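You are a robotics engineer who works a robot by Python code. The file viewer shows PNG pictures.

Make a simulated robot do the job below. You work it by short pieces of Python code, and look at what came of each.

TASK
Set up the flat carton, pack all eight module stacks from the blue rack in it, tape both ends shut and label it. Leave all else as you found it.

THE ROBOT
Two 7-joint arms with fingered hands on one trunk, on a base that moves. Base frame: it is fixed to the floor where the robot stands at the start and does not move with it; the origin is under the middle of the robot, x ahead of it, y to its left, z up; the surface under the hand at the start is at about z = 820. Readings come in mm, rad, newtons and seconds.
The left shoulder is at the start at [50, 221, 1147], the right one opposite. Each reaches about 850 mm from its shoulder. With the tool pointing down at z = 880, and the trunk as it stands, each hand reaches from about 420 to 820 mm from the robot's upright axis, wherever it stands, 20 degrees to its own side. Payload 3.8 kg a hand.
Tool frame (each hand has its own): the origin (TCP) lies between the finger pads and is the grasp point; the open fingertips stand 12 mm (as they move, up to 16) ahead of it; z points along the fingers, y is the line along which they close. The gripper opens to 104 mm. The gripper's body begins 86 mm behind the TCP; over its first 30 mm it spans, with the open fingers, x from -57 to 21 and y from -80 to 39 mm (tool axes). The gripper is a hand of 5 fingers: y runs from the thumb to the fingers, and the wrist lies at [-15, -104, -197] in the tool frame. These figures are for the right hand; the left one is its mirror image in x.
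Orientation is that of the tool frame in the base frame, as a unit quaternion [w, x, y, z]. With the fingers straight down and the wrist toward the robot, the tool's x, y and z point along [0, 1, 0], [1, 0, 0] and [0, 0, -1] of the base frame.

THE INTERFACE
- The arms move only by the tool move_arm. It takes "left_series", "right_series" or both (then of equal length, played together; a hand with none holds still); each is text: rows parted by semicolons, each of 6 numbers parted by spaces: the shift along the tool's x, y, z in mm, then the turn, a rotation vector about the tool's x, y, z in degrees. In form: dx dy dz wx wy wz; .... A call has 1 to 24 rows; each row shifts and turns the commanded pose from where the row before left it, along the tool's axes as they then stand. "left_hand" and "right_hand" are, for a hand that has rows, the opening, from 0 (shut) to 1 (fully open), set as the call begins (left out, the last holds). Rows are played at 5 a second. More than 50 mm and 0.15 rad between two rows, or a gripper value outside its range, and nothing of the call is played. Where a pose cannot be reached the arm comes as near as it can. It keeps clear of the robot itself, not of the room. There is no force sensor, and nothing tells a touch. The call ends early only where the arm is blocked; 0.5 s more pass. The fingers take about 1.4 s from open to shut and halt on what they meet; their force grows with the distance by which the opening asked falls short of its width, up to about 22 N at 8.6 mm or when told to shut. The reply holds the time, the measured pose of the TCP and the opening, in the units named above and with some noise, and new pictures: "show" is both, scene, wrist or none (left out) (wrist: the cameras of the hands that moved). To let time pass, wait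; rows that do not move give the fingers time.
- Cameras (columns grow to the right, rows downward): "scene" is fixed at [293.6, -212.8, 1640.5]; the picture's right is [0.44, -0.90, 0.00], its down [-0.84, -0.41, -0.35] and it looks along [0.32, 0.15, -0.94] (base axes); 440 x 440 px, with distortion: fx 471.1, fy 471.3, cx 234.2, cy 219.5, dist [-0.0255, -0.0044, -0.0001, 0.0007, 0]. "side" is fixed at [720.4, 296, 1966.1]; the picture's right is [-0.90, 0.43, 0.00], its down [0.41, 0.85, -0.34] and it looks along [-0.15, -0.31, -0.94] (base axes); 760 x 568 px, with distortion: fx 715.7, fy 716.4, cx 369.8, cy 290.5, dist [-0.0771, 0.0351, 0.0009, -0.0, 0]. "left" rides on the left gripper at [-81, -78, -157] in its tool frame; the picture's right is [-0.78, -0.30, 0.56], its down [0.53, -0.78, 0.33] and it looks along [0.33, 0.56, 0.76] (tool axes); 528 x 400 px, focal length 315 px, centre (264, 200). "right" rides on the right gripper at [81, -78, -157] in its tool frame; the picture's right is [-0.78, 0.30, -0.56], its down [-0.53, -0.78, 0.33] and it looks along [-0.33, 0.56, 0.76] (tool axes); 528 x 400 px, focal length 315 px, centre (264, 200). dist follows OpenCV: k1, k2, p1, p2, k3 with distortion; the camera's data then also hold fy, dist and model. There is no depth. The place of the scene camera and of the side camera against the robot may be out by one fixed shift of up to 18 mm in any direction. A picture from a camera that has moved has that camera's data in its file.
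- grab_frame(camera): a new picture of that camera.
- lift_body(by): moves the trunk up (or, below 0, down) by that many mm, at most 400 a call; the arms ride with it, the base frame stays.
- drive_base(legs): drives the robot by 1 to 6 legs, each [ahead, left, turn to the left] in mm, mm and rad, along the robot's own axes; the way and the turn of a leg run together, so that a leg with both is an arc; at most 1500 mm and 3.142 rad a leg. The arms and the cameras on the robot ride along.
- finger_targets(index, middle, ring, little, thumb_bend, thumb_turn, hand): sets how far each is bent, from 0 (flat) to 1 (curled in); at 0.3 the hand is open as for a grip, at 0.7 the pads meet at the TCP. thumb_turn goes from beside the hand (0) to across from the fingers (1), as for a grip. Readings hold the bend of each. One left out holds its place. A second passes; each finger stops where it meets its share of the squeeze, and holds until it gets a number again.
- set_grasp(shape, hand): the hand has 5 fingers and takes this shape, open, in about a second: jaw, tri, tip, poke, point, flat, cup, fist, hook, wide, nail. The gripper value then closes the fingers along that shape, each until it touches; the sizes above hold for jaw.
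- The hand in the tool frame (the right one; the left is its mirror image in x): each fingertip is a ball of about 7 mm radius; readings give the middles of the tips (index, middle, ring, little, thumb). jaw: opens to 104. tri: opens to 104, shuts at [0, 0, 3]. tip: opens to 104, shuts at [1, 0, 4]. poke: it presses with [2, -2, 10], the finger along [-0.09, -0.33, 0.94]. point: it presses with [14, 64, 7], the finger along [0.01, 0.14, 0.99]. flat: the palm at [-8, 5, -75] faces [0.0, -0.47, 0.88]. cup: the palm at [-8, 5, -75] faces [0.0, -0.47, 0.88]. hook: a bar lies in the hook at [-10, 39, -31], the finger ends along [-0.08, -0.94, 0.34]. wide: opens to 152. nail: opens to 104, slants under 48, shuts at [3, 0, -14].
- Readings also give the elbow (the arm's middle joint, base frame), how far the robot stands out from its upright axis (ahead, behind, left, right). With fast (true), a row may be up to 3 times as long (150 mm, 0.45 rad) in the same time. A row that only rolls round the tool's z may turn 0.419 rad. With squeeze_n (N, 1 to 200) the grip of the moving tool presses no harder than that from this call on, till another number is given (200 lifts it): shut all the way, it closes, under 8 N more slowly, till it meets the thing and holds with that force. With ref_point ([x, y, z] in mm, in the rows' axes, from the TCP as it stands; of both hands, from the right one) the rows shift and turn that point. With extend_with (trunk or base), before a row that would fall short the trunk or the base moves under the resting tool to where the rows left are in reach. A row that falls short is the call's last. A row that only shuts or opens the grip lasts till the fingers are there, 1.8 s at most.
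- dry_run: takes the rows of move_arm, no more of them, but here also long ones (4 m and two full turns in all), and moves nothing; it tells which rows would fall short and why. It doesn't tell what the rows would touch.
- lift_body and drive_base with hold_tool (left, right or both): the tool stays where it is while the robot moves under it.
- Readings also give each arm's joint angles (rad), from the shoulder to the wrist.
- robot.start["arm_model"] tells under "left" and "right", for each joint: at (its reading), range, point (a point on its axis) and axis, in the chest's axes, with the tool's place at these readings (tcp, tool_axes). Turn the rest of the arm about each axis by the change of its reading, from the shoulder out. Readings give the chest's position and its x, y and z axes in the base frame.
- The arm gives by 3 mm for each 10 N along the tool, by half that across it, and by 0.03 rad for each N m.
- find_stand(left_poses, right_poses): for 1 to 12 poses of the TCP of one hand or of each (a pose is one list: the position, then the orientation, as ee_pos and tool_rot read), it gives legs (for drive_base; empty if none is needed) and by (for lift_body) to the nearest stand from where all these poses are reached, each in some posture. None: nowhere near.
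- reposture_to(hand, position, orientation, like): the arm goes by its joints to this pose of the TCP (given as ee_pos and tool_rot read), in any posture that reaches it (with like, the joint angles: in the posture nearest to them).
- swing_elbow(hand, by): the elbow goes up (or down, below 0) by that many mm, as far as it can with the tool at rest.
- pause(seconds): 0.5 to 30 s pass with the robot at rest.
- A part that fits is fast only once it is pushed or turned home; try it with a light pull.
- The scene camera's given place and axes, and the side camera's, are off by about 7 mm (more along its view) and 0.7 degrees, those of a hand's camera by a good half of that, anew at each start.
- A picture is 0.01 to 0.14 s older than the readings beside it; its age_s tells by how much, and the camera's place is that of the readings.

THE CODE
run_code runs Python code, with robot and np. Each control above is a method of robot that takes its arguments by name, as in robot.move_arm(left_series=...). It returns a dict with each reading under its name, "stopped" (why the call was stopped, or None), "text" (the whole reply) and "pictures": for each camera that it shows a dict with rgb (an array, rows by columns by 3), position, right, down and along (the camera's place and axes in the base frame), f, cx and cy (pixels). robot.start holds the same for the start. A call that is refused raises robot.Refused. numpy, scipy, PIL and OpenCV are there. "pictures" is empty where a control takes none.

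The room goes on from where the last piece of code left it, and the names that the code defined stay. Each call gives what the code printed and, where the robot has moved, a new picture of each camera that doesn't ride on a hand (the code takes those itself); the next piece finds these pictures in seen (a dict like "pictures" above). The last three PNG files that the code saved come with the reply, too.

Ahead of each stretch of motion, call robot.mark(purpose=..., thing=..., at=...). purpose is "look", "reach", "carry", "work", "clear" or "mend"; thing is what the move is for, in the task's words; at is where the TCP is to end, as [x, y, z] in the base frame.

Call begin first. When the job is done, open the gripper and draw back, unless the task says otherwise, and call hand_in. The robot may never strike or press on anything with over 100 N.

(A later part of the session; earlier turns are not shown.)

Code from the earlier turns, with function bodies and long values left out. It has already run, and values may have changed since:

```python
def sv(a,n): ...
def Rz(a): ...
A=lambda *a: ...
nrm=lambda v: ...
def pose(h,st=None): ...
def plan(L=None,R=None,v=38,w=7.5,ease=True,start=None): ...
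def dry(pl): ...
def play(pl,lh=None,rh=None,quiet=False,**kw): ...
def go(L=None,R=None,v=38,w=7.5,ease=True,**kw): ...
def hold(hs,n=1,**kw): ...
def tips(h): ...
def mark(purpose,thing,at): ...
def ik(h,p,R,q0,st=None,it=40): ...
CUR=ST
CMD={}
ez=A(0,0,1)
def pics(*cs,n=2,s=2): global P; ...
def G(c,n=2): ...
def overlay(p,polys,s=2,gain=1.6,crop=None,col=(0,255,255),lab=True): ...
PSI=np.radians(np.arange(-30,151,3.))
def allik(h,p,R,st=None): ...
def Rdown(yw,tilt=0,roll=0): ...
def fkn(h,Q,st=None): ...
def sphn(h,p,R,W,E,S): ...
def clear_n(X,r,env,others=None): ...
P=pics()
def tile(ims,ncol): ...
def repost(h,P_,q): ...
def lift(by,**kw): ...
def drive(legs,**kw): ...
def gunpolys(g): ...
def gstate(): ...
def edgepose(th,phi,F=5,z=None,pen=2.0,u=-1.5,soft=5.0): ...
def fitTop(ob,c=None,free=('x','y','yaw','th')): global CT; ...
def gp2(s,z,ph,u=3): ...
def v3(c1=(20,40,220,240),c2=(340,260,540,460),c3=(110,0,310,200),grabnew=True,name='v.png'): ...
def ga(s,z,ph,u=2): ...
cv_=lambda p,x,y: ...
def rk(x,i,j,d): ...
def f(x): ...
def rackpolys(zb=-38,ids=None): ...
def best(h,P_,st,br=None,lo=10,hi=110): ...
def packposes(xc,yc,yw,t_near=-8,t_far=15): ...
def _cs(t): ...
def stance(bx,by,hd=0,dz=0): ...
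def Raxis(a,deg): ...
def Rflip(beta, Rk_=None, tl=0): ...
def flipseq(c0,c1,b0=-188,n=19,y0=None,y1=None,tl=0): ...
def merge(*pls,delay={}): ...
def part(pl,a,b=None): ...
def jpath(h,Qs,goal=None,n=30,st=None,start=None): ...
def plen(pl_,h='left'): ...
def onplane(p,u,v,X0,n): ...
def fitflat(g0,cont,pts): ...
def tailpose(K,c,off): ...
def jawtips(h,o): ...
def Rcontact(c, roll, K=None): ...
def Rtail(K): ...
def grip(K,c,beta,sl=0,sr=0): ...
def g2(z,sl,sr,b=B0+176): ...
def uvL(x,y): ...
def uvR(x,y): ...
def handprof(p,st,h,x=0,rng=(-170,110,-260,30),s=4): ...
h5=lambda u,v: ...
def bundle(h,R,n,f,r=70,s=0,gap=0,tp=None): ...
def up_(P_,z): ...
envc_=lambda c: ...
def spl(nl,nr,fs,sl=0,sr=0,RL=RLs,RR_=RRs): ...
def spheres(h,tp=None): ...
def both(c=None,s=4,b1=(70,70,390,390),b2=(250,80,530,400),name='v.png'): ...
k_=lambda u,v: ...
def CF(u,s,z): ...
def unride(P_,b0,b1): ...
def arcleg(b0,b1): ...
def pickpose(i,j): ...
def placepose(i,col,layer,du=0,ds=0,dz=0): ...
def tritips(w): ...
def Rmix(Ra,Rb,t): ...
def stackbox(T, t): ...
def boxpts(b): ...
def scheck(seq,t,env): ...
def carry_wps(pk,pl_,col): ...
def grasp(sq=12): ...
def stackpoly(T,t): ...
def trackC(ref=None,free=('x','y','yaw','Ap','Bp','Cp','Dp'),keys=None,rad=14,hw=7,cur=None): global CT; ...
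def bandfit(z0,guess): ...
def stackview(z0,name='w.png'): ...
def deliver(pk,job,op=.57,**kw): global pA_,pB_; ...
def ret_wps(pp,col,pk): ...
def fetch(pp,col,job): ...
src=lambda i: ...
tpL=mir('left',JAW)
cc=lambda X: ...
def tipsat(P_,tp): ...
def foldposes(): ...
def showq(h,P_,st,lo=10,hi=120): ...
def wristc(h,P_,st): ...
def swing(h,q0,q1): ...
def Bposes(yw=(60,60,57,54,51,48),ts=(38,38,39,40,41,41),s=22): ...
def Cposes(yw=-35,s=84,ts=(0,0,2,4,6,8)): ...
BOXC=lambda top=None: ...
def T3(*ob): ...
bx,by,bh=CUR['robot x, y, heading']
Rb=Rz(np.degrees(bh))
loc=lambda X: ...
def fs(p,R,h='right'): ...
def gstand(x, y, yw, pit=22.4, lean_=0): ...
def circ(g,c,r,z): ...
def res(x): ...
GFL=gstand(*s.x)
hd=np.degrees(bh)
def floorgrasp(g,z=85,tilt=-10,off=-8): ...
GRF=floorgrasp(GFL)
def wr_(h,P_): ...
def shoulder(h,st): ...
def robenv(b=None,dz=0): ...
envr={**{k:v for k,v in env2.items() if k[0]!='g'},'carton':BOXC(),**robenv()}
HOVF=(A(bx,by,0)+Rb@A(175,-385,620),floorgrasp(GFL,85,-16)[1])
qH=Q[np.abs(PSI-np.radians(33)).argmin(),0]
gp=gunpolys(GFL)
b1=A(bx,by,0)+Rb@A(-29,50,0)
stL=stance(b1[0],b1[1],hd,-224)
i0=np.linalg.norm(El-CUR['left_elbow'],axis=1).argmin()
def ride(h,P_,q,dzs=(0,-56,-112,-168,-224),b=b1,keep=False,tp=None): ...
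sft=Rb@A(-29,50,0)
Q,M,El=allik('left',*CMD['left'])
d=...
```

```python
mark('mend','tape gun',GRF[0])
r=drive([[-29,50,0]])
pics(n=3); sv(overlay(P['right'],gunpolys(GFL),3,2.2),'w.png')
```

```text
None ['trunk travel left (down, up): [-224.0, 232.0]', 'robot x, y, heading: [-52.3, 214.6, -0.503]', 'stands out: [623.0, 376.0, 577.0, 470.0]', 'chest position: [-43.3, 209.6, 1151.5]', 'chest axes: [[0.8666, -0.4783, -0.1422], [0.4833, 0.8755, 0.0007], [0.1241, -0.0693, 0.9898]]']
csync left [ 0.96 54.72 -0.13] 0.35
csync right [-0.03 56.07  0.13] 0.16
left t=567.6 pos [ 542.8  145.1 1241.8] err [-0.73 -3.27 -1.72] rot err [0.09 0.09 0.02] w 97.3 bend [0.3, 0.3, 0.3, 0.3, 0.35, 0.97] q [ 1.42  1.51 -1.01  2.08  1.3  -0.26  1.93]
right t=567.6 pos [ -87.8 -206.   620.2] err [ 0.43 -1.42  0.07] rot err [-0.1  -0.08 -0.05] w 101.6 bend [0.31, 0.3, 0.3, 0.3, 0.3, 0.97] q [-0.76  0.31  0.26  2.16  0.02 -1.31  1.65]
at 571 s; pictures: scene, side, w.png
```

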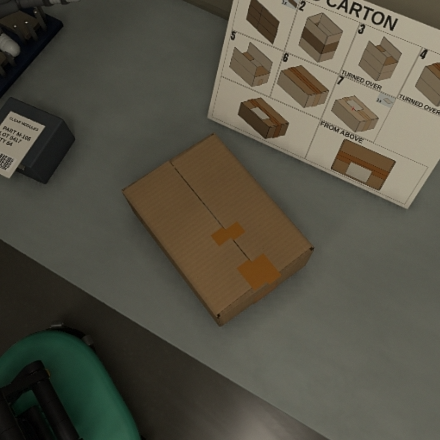

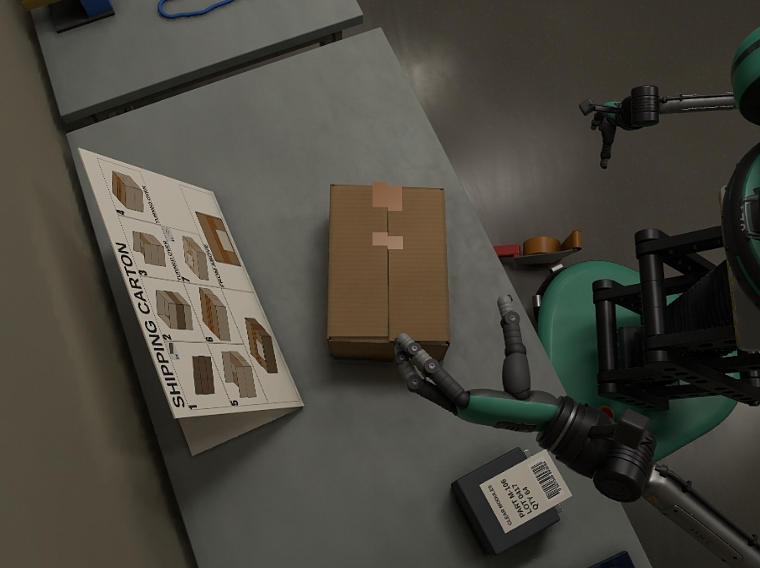

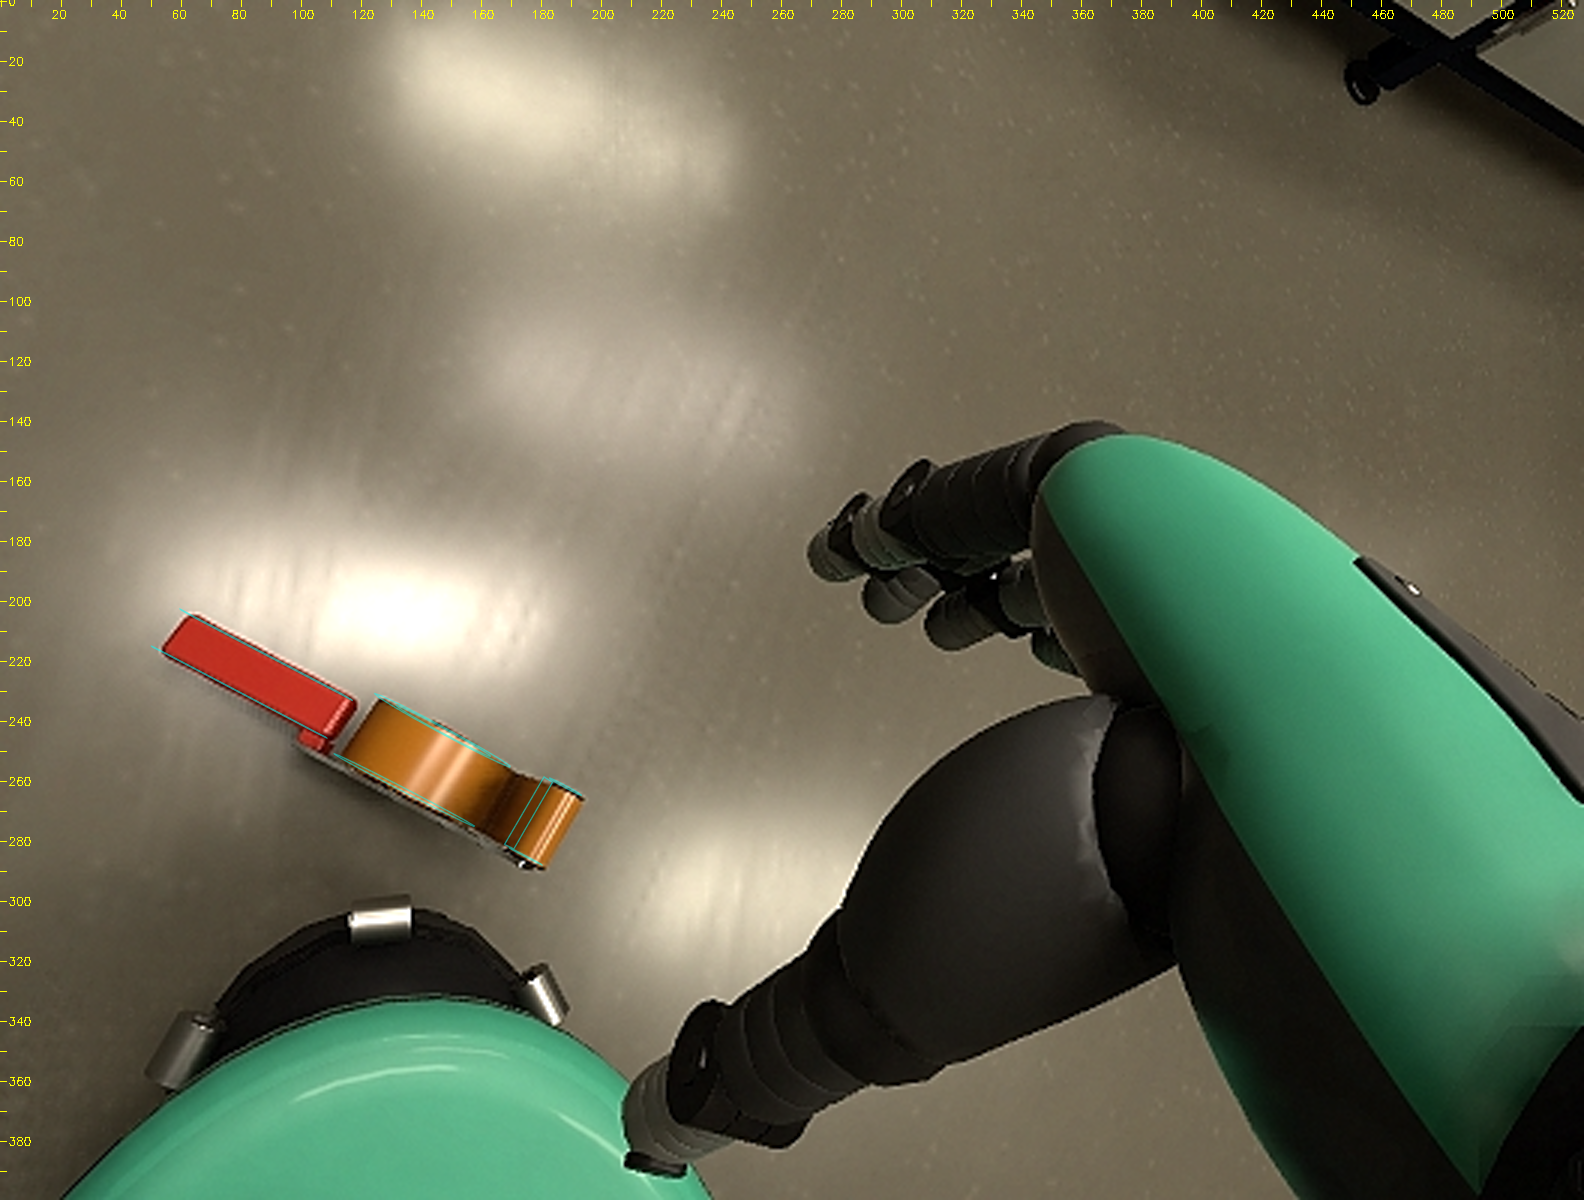

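```python
bx,by,bh=CUR['robot x, y, heading']; Rb=Rz(np.degrees(bh)); hd=np.degrees(bh)
r=lift(-150); print(CUR['left_elbow'],CUR['right_elbow'])
e=CUR['left_elbow']
if not r['stopped'] and (e[2]>985 and e[0]<310):
    r=lift(CUR['trunk travel left (down, up)'][0]); print(CUR['left_elbow'],CUR['right_elbow'])
print(shoulder('right',CUR))
pics(n=2); sv(overlay(P['right'],gunpolys(GFL),3,2.2),'w.png')
```

```text
None ['trunk travel left (down, up): [-74.0, 382.0]', 'robot x, y, heading: [-52.3, 214.6, -0.503]', 'stands out: [620.0, 376.0, 581.0, 470.0]', 'chest position: [12.2, 179.3, 983.9]', 'chest axes: [[0.8142, -0.4493, -0.3677], [0.4832, 0.8755, 0.0001], [0.3219, -0.1777, 0.9299]]']
csync left [   0.    0. -150.] 0.0
csync right [   0.    0. -150.] 0.01
left t=575.0 pos [ 542.7  147.1 1095.4] err [-0.83 -1.27  1.88] rot err [ 0.14 -0.09  0.19] w 97.3 bend [0.3, 0.3, 0.3, 0.3, 0.35, 0.97] q [ 1.21  1.83 -0.53  2.27  1.42 -0.15  2.04]
right t=575.0 pos [ -89.6 -204.6  471.5] err [-1.37 -0.02  1.37] rot err [ 0.26 -0.08  0.08] w 101.6 bend [0.31, 0.3, 0.3, 0.3, 0.3, 0.97] q [-0.59 -0.21  0.51  2.31 -0.04 -1.2   1.15]
[263.7, 617.6, 1028.2] [-234.6, 118.4, 781.6]
None ['trunk travel left (down, up): [0.0, 456.0]', 'robot x, y, heading: [-52.2, 214.5, -0.503]', 'stands out: [621.0, 376.0, 572.0, 470.0]', 'chest position: [50.0, 158.6, 889.7]', 'chest axes: [[0.7514, -0.4148, -0.5133], [0.4832, 0.8755, -0.0001], [0.4494, -0.2479, 0.8582]]']
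csync left [ -0.05  -0.14 -74.08] 0.0
csync right [  0.   0. -74.] 0.0
left t=577.2 pos [ 543.8  149.3 1020.5] err [0.32 1.06 1.06] rot err [ 0.03 -0.08 -0.16] w 97.3 bend [0.3, 0.3, 0.3, 0.3, 0.35, 0.97] q [ 1.54  1.97 -0.59  2.33  1.89 -0.16  1.7 ]
right t=577.2 pos [ -87.9 -204.5  397. ] err [0.33 0.08 0.87] rot err [ 0.07  0.1  -0.02] w 101.6 bend [0.31, 0.3, 0.3, 0.3, 0.3, 0.97] q [-0.84  0.23  0.4   2.41  0.08 -1.1   1.67]
[258.3, 612.2, 941.1] [-301.2, 13.5, 787.1]
[-26.92 -51.49 869.52]
at 579 s; pictures: scene, side, w.png
```

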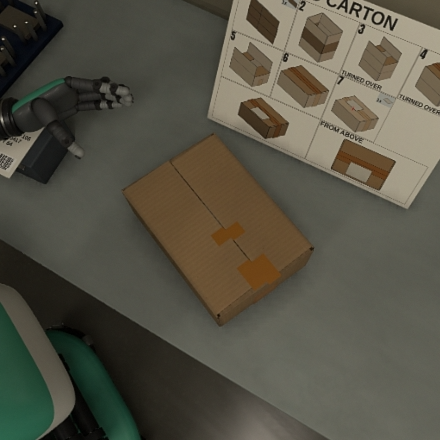

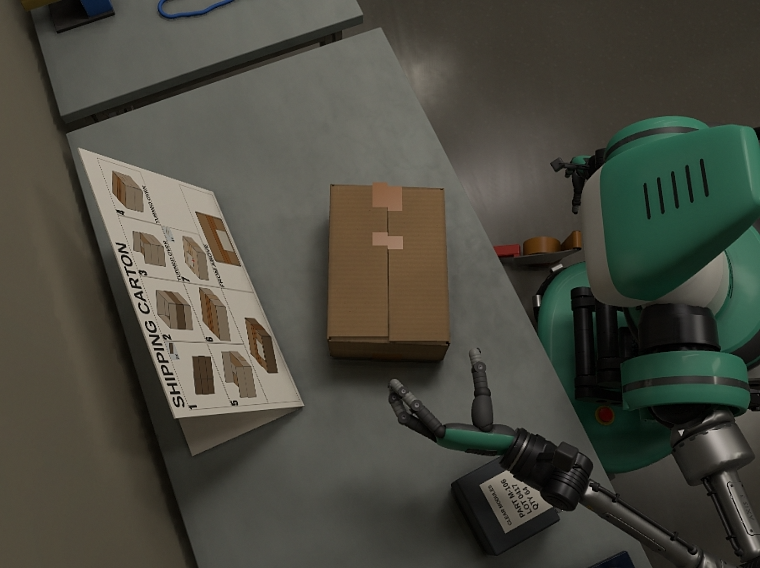

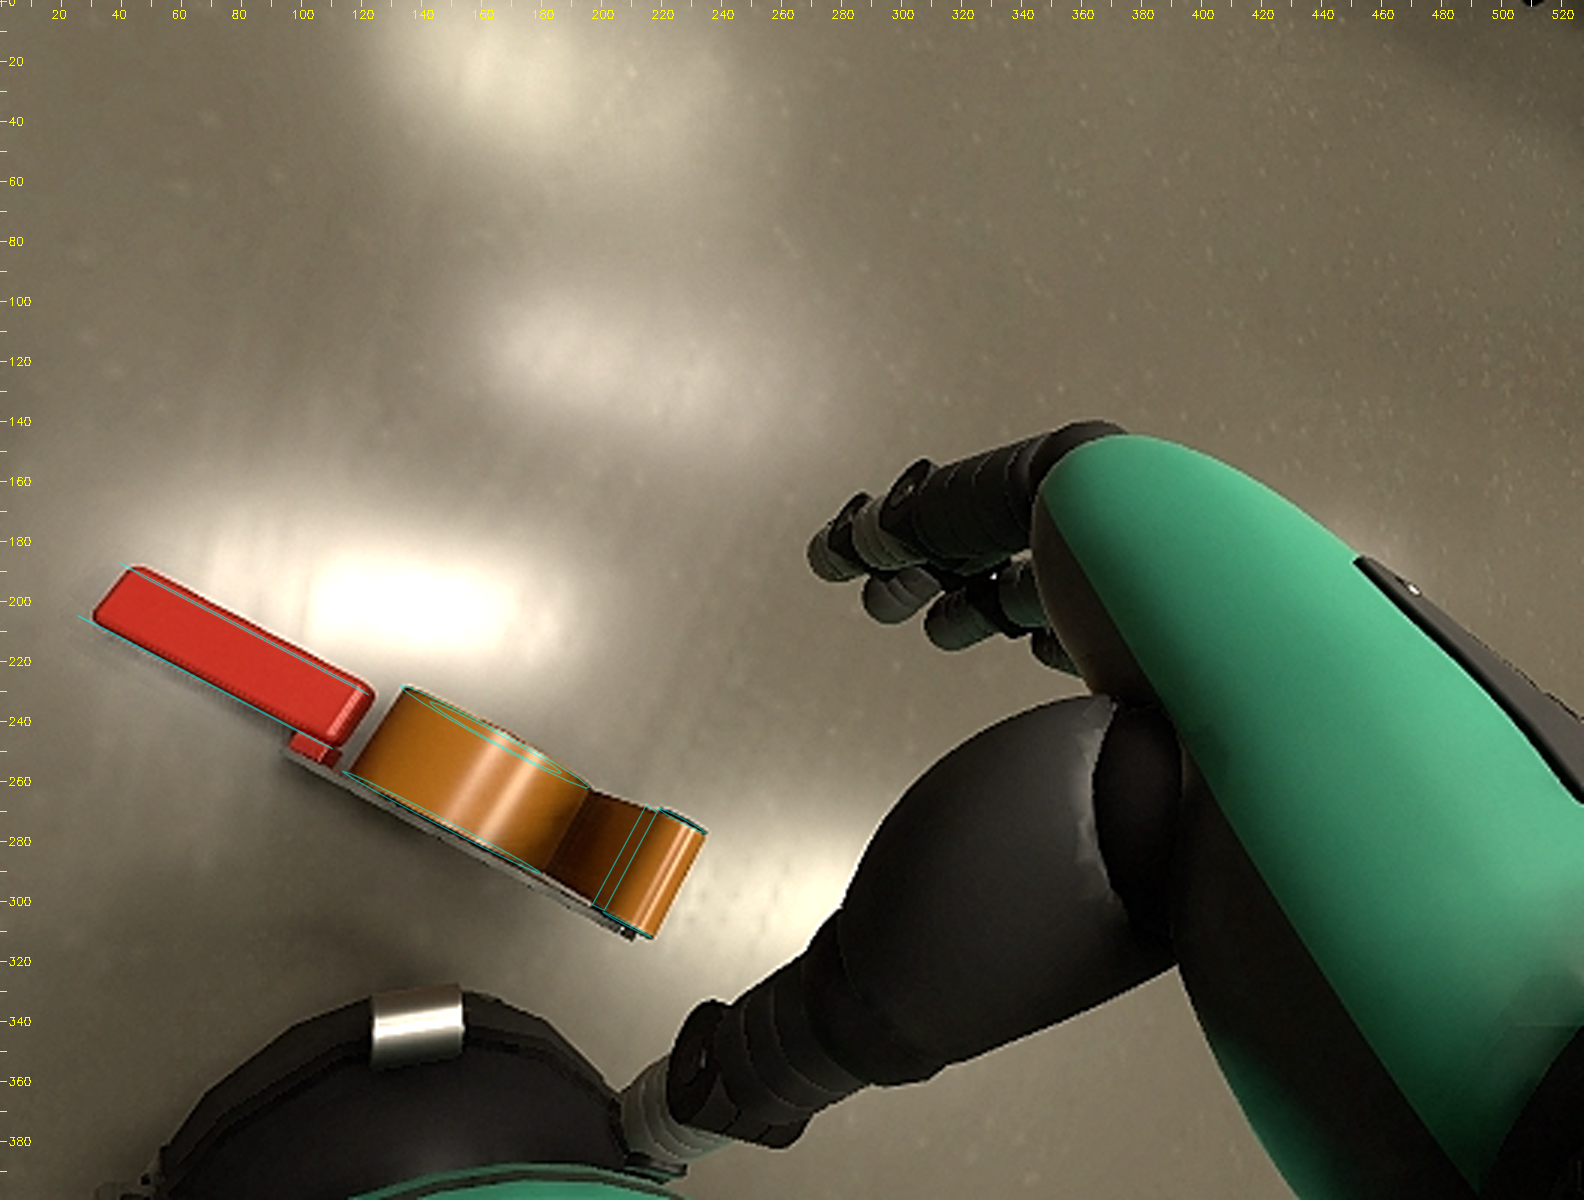

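```python
def floorgrasp(g,z=76,tilt=-6,off=-15):
    h=nrm(g[1][:,0]*A(1,1,0)); c=g[0]+g[1]@A(-106.7,58.3,-3.5); yw=np.degrees(np.arctan2(g[1][1,2],g[1][0,2]))
    p=c+h*off; p[2]=z; return (p,Rdown(yw,tilt))
GRF=floorgrasp(GFL); print(GRF[0],loc(GRF[0]),np.linalg.norm(wr_('right',GRF)-shoulder('right',CUR)))
PRE=up_(GRF,105)
pl=plan(R=[PRE],v=34,w=6); p2=plan(R=[GRF],v=16,start={'right':PRE}); print(dry({'right':pl['right']+p2['right']}))
D_=G('side',6); th=GRF[0]+GRF[1]@A(0,-28,2); mk={'t':np.array([th+GFL[1]@A(7*np.cos(a),7*np.sin(a),0) for a in np.linspace(0,6.28,12)])}
sv(overlay(D_,mk,11,3.2,(480,215,600,285)),'v.png')
for uv in ((513,256.5),(517,265),(540,267),(560,263),(578,252),(545,254)): print((GFL[1].T@(onplane(D_,*uv,GFL[0]+GFL[1]@A(0,0,-30),GFL[1][:,2])-GFL[0])).round())
print((GFL[1].T@(th-GFL[0])).round())
```

```text
[ -64.42 -190.48   76.  ] [[ 185. -361.   76.]] 589.5370557192116
every row is in reach
[-179.    7.  -30.]
[-182.   74.  -30.]
[-120.  105.  -30.]
[-59.  87. -30.]
[  1.  16. -30.]
[-89.   9. -30.]
[-112.   32.  -32.]
at 583 s; pictures: scene, side, v.png
```

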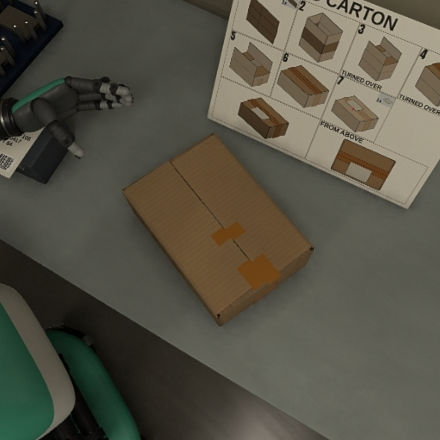

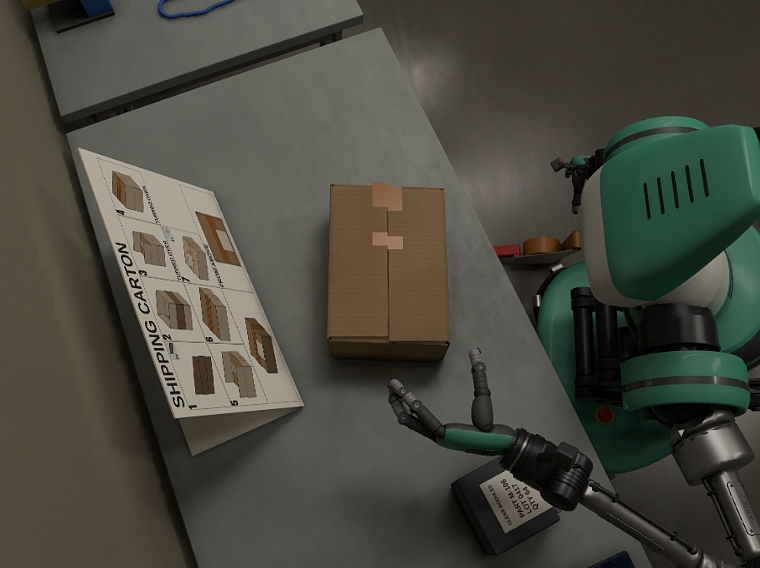

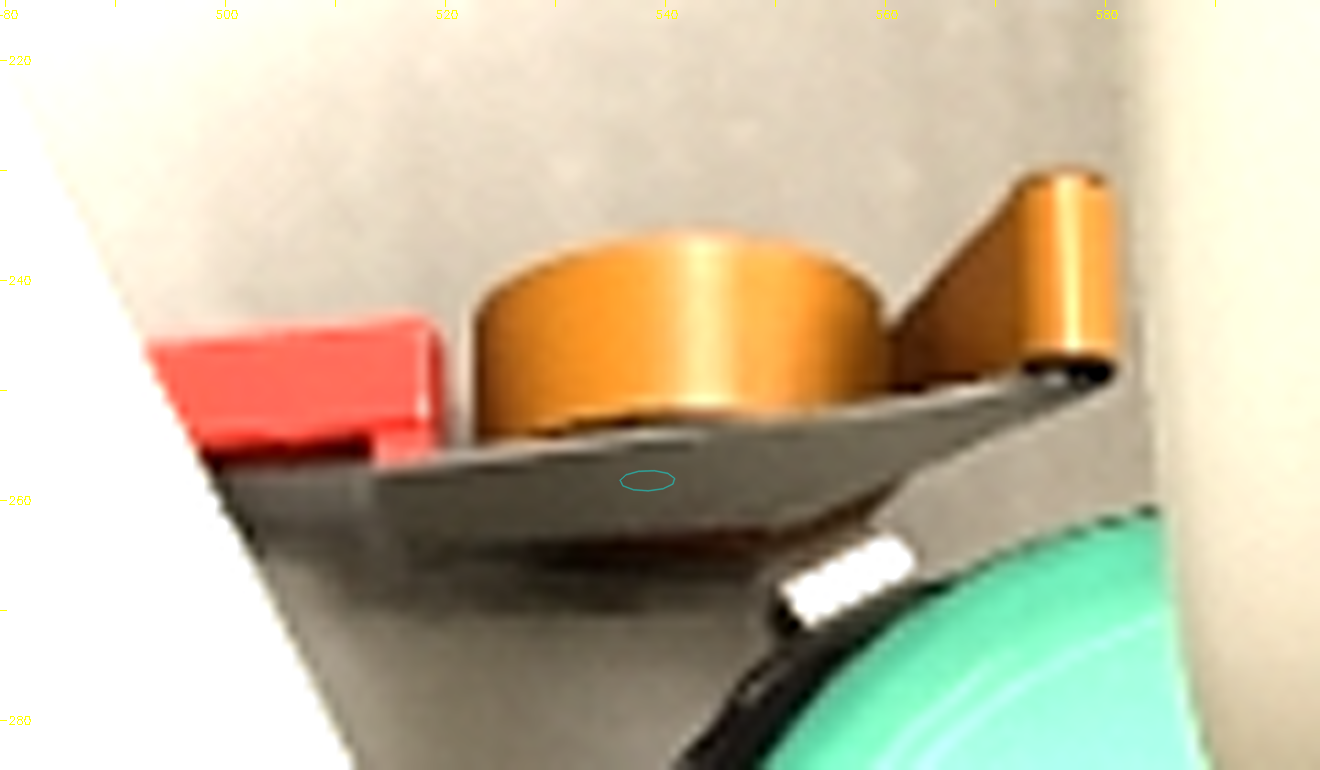

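View /workdir/runs/start0/v.png

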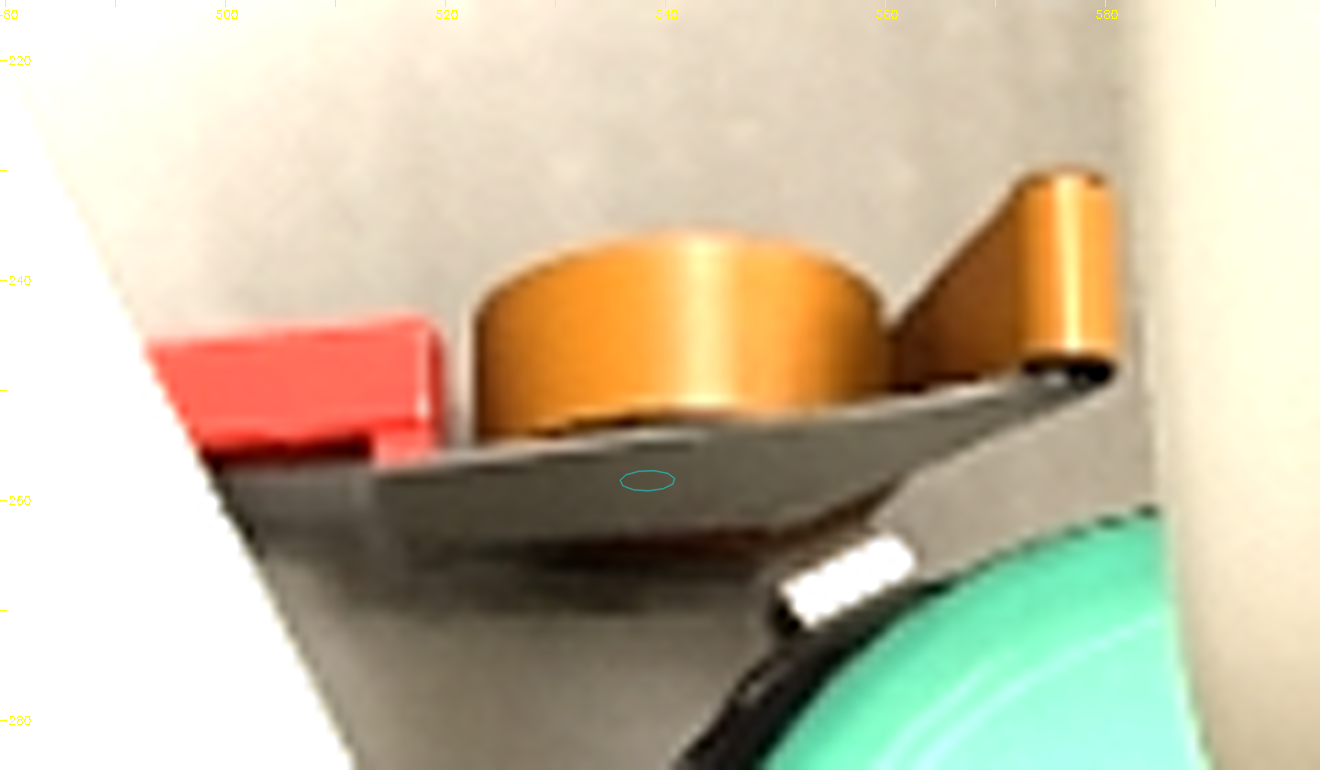

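```python
GRF=floorgrasp(GFL,73,-4,-18); PRE=up_(GRF,80)
pl=plan(R=[up_(PRE,60),PRE],v=[34,24],w=6); p2=plan(R=[GRF],v=16,start={'right':PRE}); d=dry({'right':pl['right']+p2['right']}); print(d); assert 'every' in d
mark('mend','tape gun',GRF[0]); play(pl,rh=.9)
pics(n=2); sv(overlay(P['right'],gunpolys(GFL),3,2.2),'w.png'); print(((tips('right')-GFL[0])@GFL[1]).round())
```

```text
right hand would fall short: row 15 (row 15: the arm would meet the robot's body; short by 7.0 mm and 0.0 rad; no clear posture reaches the last pose from here; with extend_with the robot looks for a place from which the rows are in reach)
Traceback (most recent call last):
  File "code288", line 2, in <module>
    pl=plan(R=[up_(PRE,60),PRE],v=[34,24],w=6); p2=plan(R=[GRF],v=16,start={'right':PRE}); d=dry({'right':pl['right']+p2['right']}); print(d); assert 'every' in d
                                                                                                                                                      ^^^^^^^^^^^^
AssertionError
at 585 s; pictures: scene, side
```

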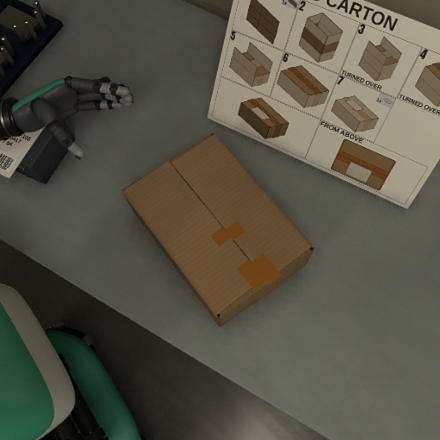

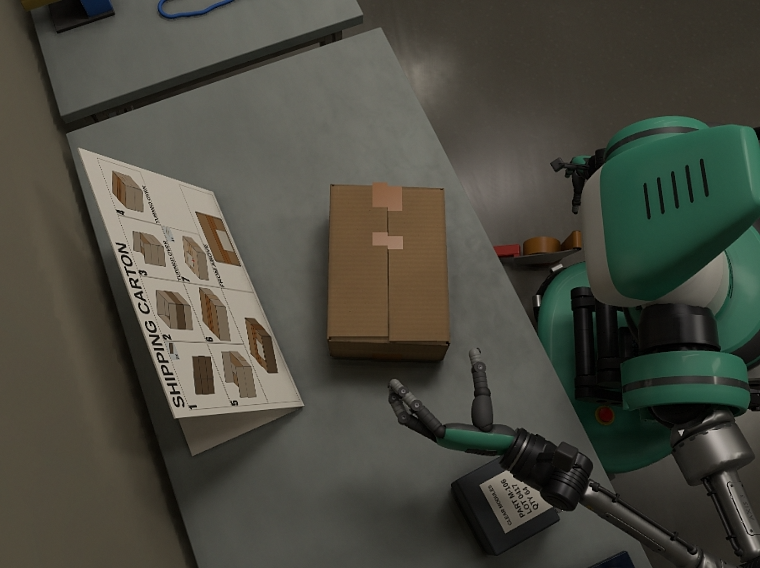

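```python
for tl,z in ((-7,73),(-9,72),(-11,71)):
    GRF=floorgrasp(GFL,z,tl,-18); PRE=up_(GRF,80)
    pl=plan(R=[up_(PRE,60),PRE],v=[34,24],w=6); p2=plan(R=[GRF],v=16,start={'right':PRE}); d=dry({'right':pl['right']+p2['right']+[up_(GRF,-4)]}); print(tl,d[:120])
    if 'every' in d: break
assert 'every' in d
mark('mend','tape gun',GRF[0]); play(pl,rh=.9)
pics(n=2); sv(overlay(P['right'],gunpolys(GFL),3,2.2),'w.png'); print(((tips('right')-GFL[0])@GFL[1]).round())
```

```text
-7 every row is in reach
right t=589.0 pos [ -61.4 -190.5  153. ] err [0.41 1.45 0.  ] rot err [ 0.31 -0.15  0.2 ] w 92.6 bend [0.34, 0.34, 0.34, 0.34, 0.35, 0.98] q [-0.17  0.23 -0.07  1.41 -0.52 -0.86  2.15]
[[-94. -32.  49.]
 [-79. -25.  48.]
 [-63. -23.  49.]
 [-42. -32.  51.]
 [-84. -43. -60.]]
at 591 s; pictures: scene, side, w.png
```

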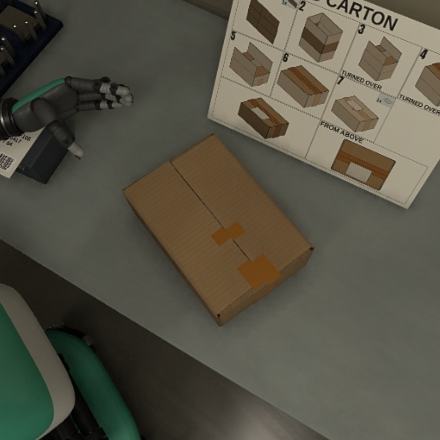

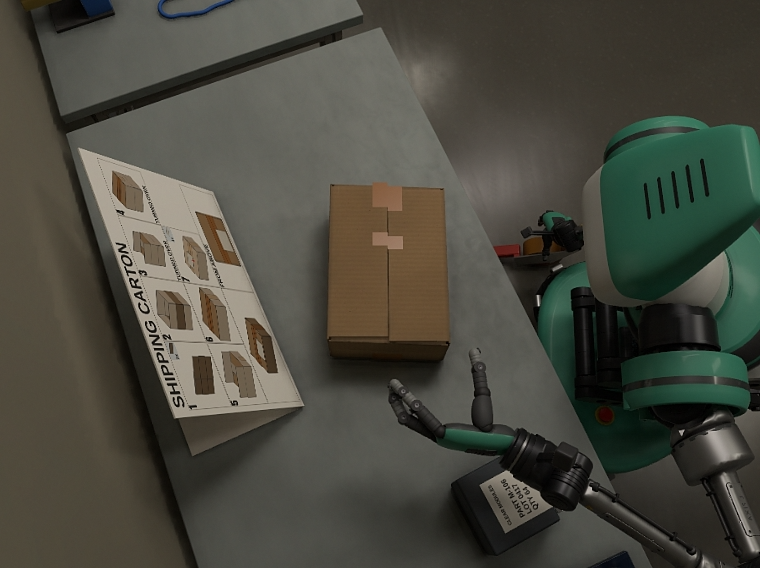

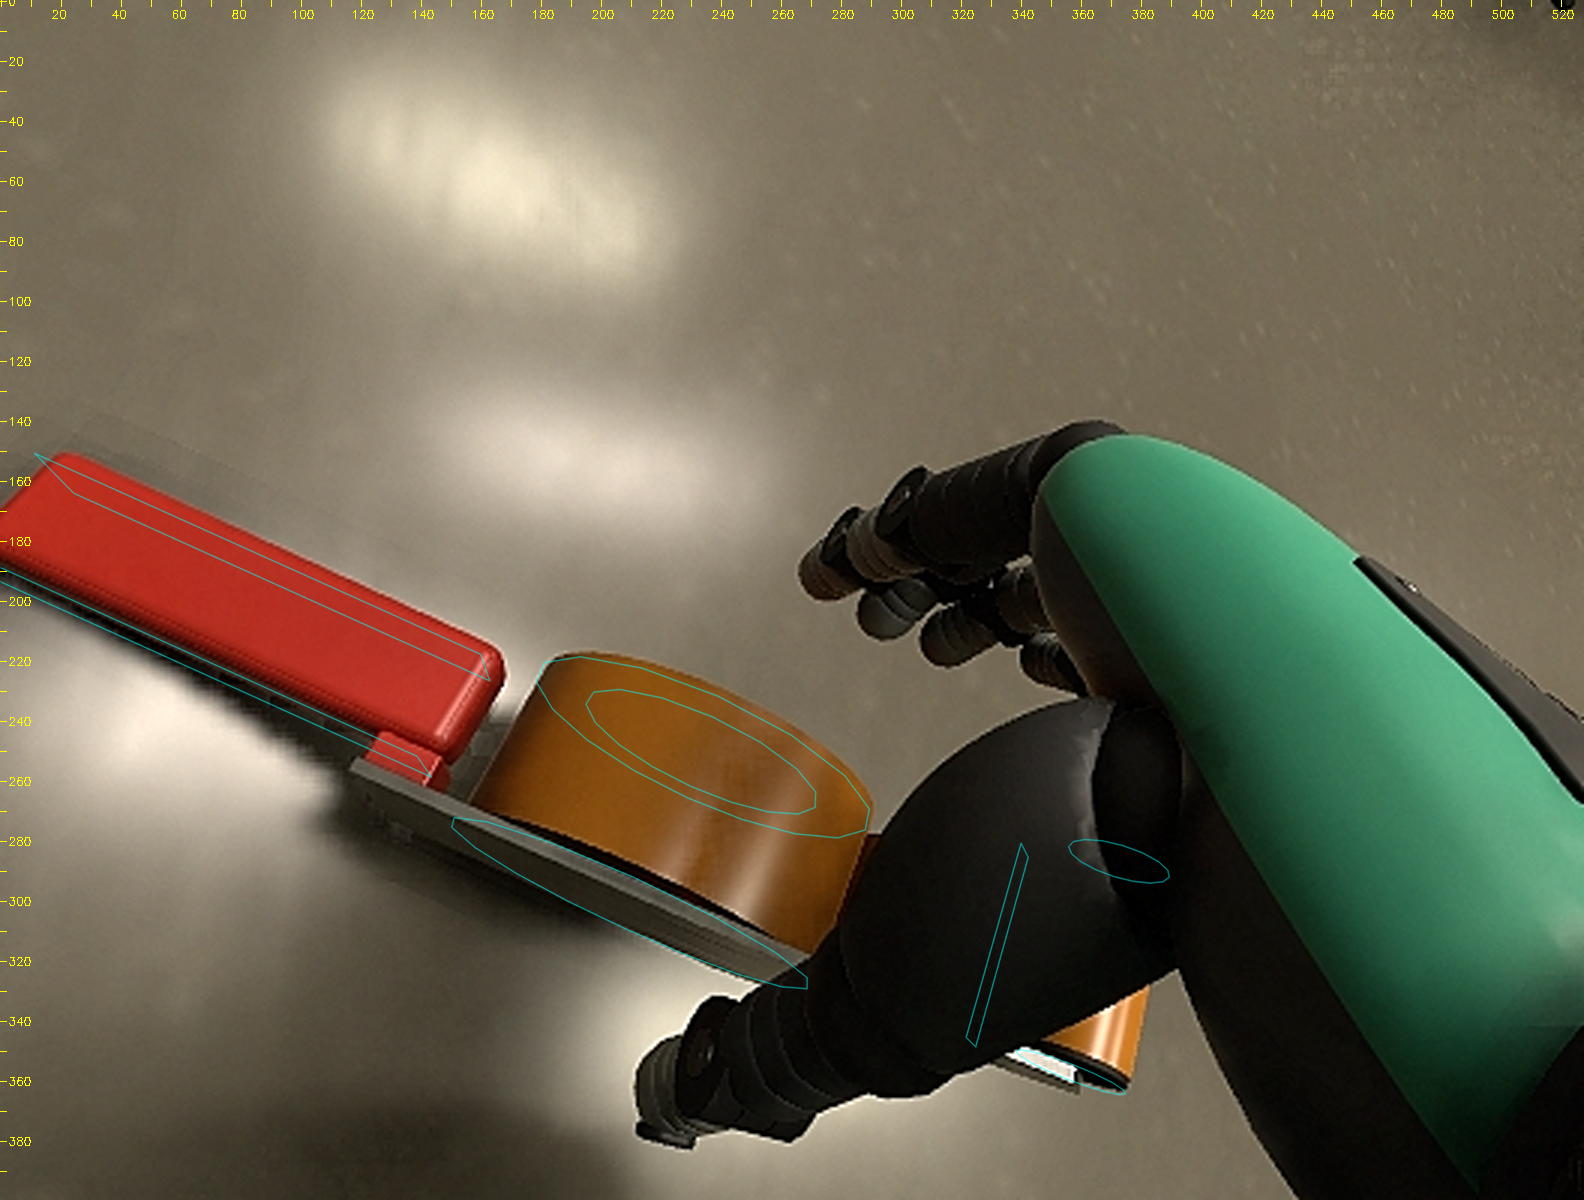

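```python
GFL=(GFL[0]+GFL[1][:,2]*3,GFL[1]); GRF=floorgrasp(GFL,72,-6,-18)
pl=plan(R=[GRF],v=16); d=dry(pl); print(d); assert 'every' in d
mark('mend','tape gun',GRF[0]); play(pl)
pA=G('right',1)
hold(['right'],1,rh=0.0,squeeze_n=200); print(np.round(CUR['right_fingertips']).tolist()); print(((tips('right')-GFL[0])@GFL[1]).round())
pB=G('right',1); sv(tile([overlay(pA,gunpolys(GFL),2,2.2),overlay(pB,gunpolys(GFL),2,2.2)],2),'w.png')
```

```text
every row is in reach
right t=594.5 pos [ -63.2 -194.6   70.9] err [ 0.08 -0.04 -1.1 ] rot err [ 0.16 -0.02  0.2 ] w 92.6 bend [0.34, 0.34, 0.34, 0.34, 0.35, 0.98] q [ 0.16  0.19 -0.18  0.8  -0.71 -0.66  2.44]
right t=596.7 pos [ -63.2 -194.7   71. ] err [ 0.08 -0.14 -1.  ] rot err [ 0.16 -0.02  0.2 ] w 54.5 bend [0.51, 0.48, 0.49, 0.54, 0.49, 1.0] q [ 0.16  0.19 -0.18  0.8  -0.71 -0.66  2.44]
[[7.0, 32.0, 4.0], [-11.0, 35.0, 4.0], [-27.0, 36.0, -0.0], [-42.0, 30.0, -12.0], [0.0, -36.0, 2.0]]
[[-126.   40.   27.]
 [-110.   48.   31.]
 [ -94.   50.   33.]
 [ -75.   44.   27.]
 [-117.   35.  -39.]]
at 597 s; pictures: scene, side
```

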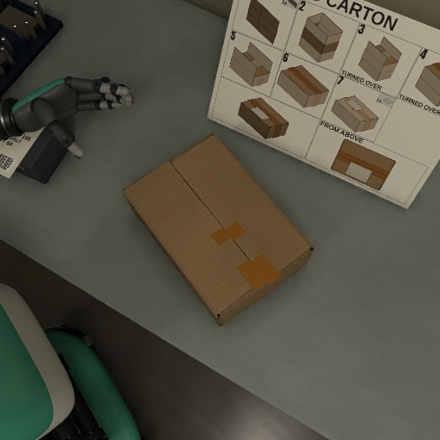

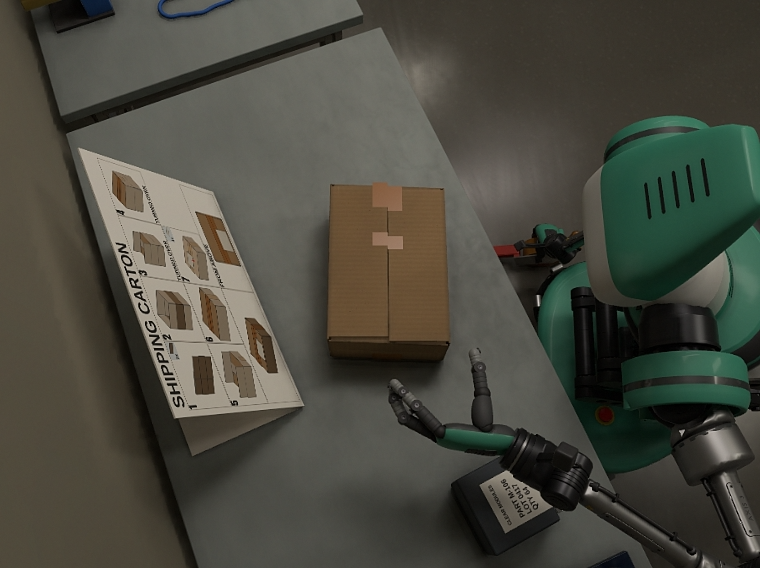

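View /workdir/runs/start0/w.png

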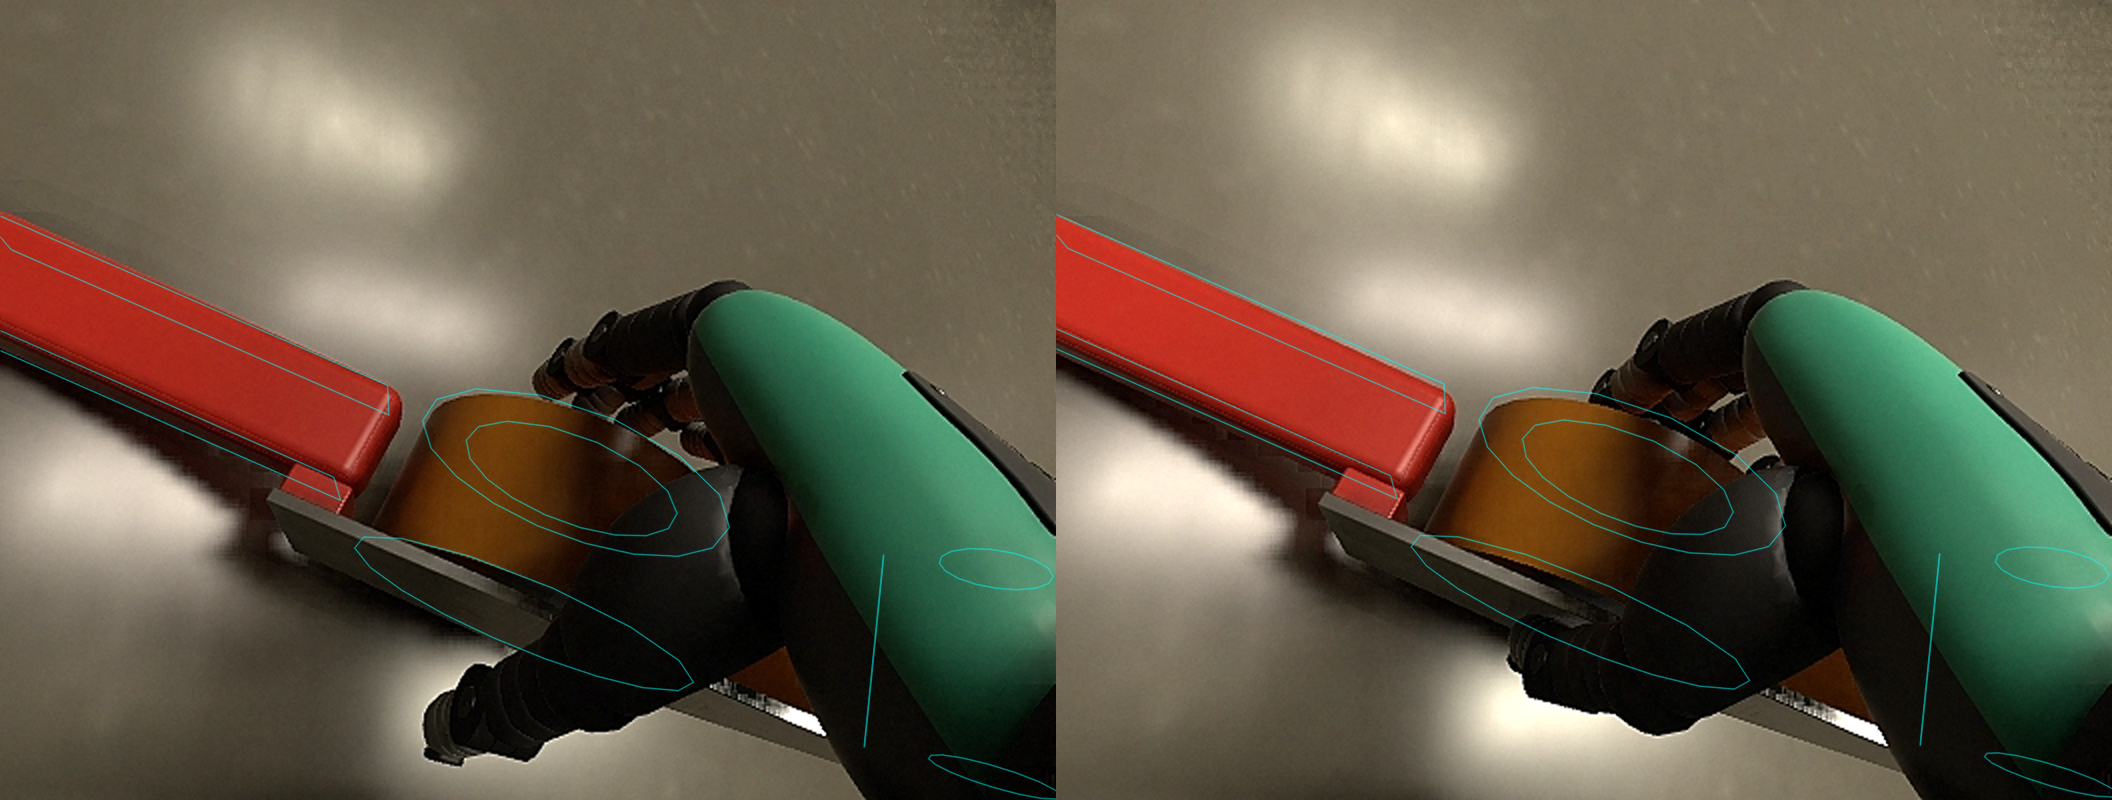

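```python
def redc(p):
    x=p['rgb'].astype(np.float32); m=np.clip((x[...,0]-1.8*x[...,1])/20,0,1); m[:,230:]=0; Y,X=np.mgrid[:m.shape[0],:m.shape[1]]
    return A((m*X).sum()/m.sum(),(m*Y).sum()/m.sum(),m.sum()).round(1)
p,R=pose('right'); GR_=(R.T@(GFL[0]-GFL[1][:,2]*1.2-p),R.T@GFL[1])
gunR=lambda P_=None:(lambda p,R:(p+R@GR_[0],R@GR_[1]))(*(P_ or pose('right')))
RED0=redc(pB)
mark('mend','tape gun',CMD['right'][0]+A(0,0,300)); go(R=[up_(CMD['right'],30)],v=9)
pC=G('right',1); print(RED0,redc(pC),np.round(CUR['right_fingertips']).tolist())
sv(tile([overlay(pB,gunpolys(GFL),2,2.2),overlay(pC,gunpolys(gunR()),2,2.2)],2),'w.png')
```

```text
right t=598.5 pos [ -63.2 -193.3  102.4] err [0.08 1.26 0.4 ] rot err [ 0.16 -0.01  0.09] w 47.2 bend [0.52, 0.49, 0.52, 0.55, 0.55, 1.0] q [ 0.02  0.22 -0.15  1.07 -0.62 -0.76  2.31]
[   99.    186.1 13215.9] [   97.6   176.2 13362.8] [[5.0, 31.0, 4.0], [-11.0, 34.0, 4.0], [-27.0, 31.0, -0.0], [-42.0, 29.0, -11.0], [-1.0, -32.0, 3.0]]
at 599 s; pictures: scene, side
```

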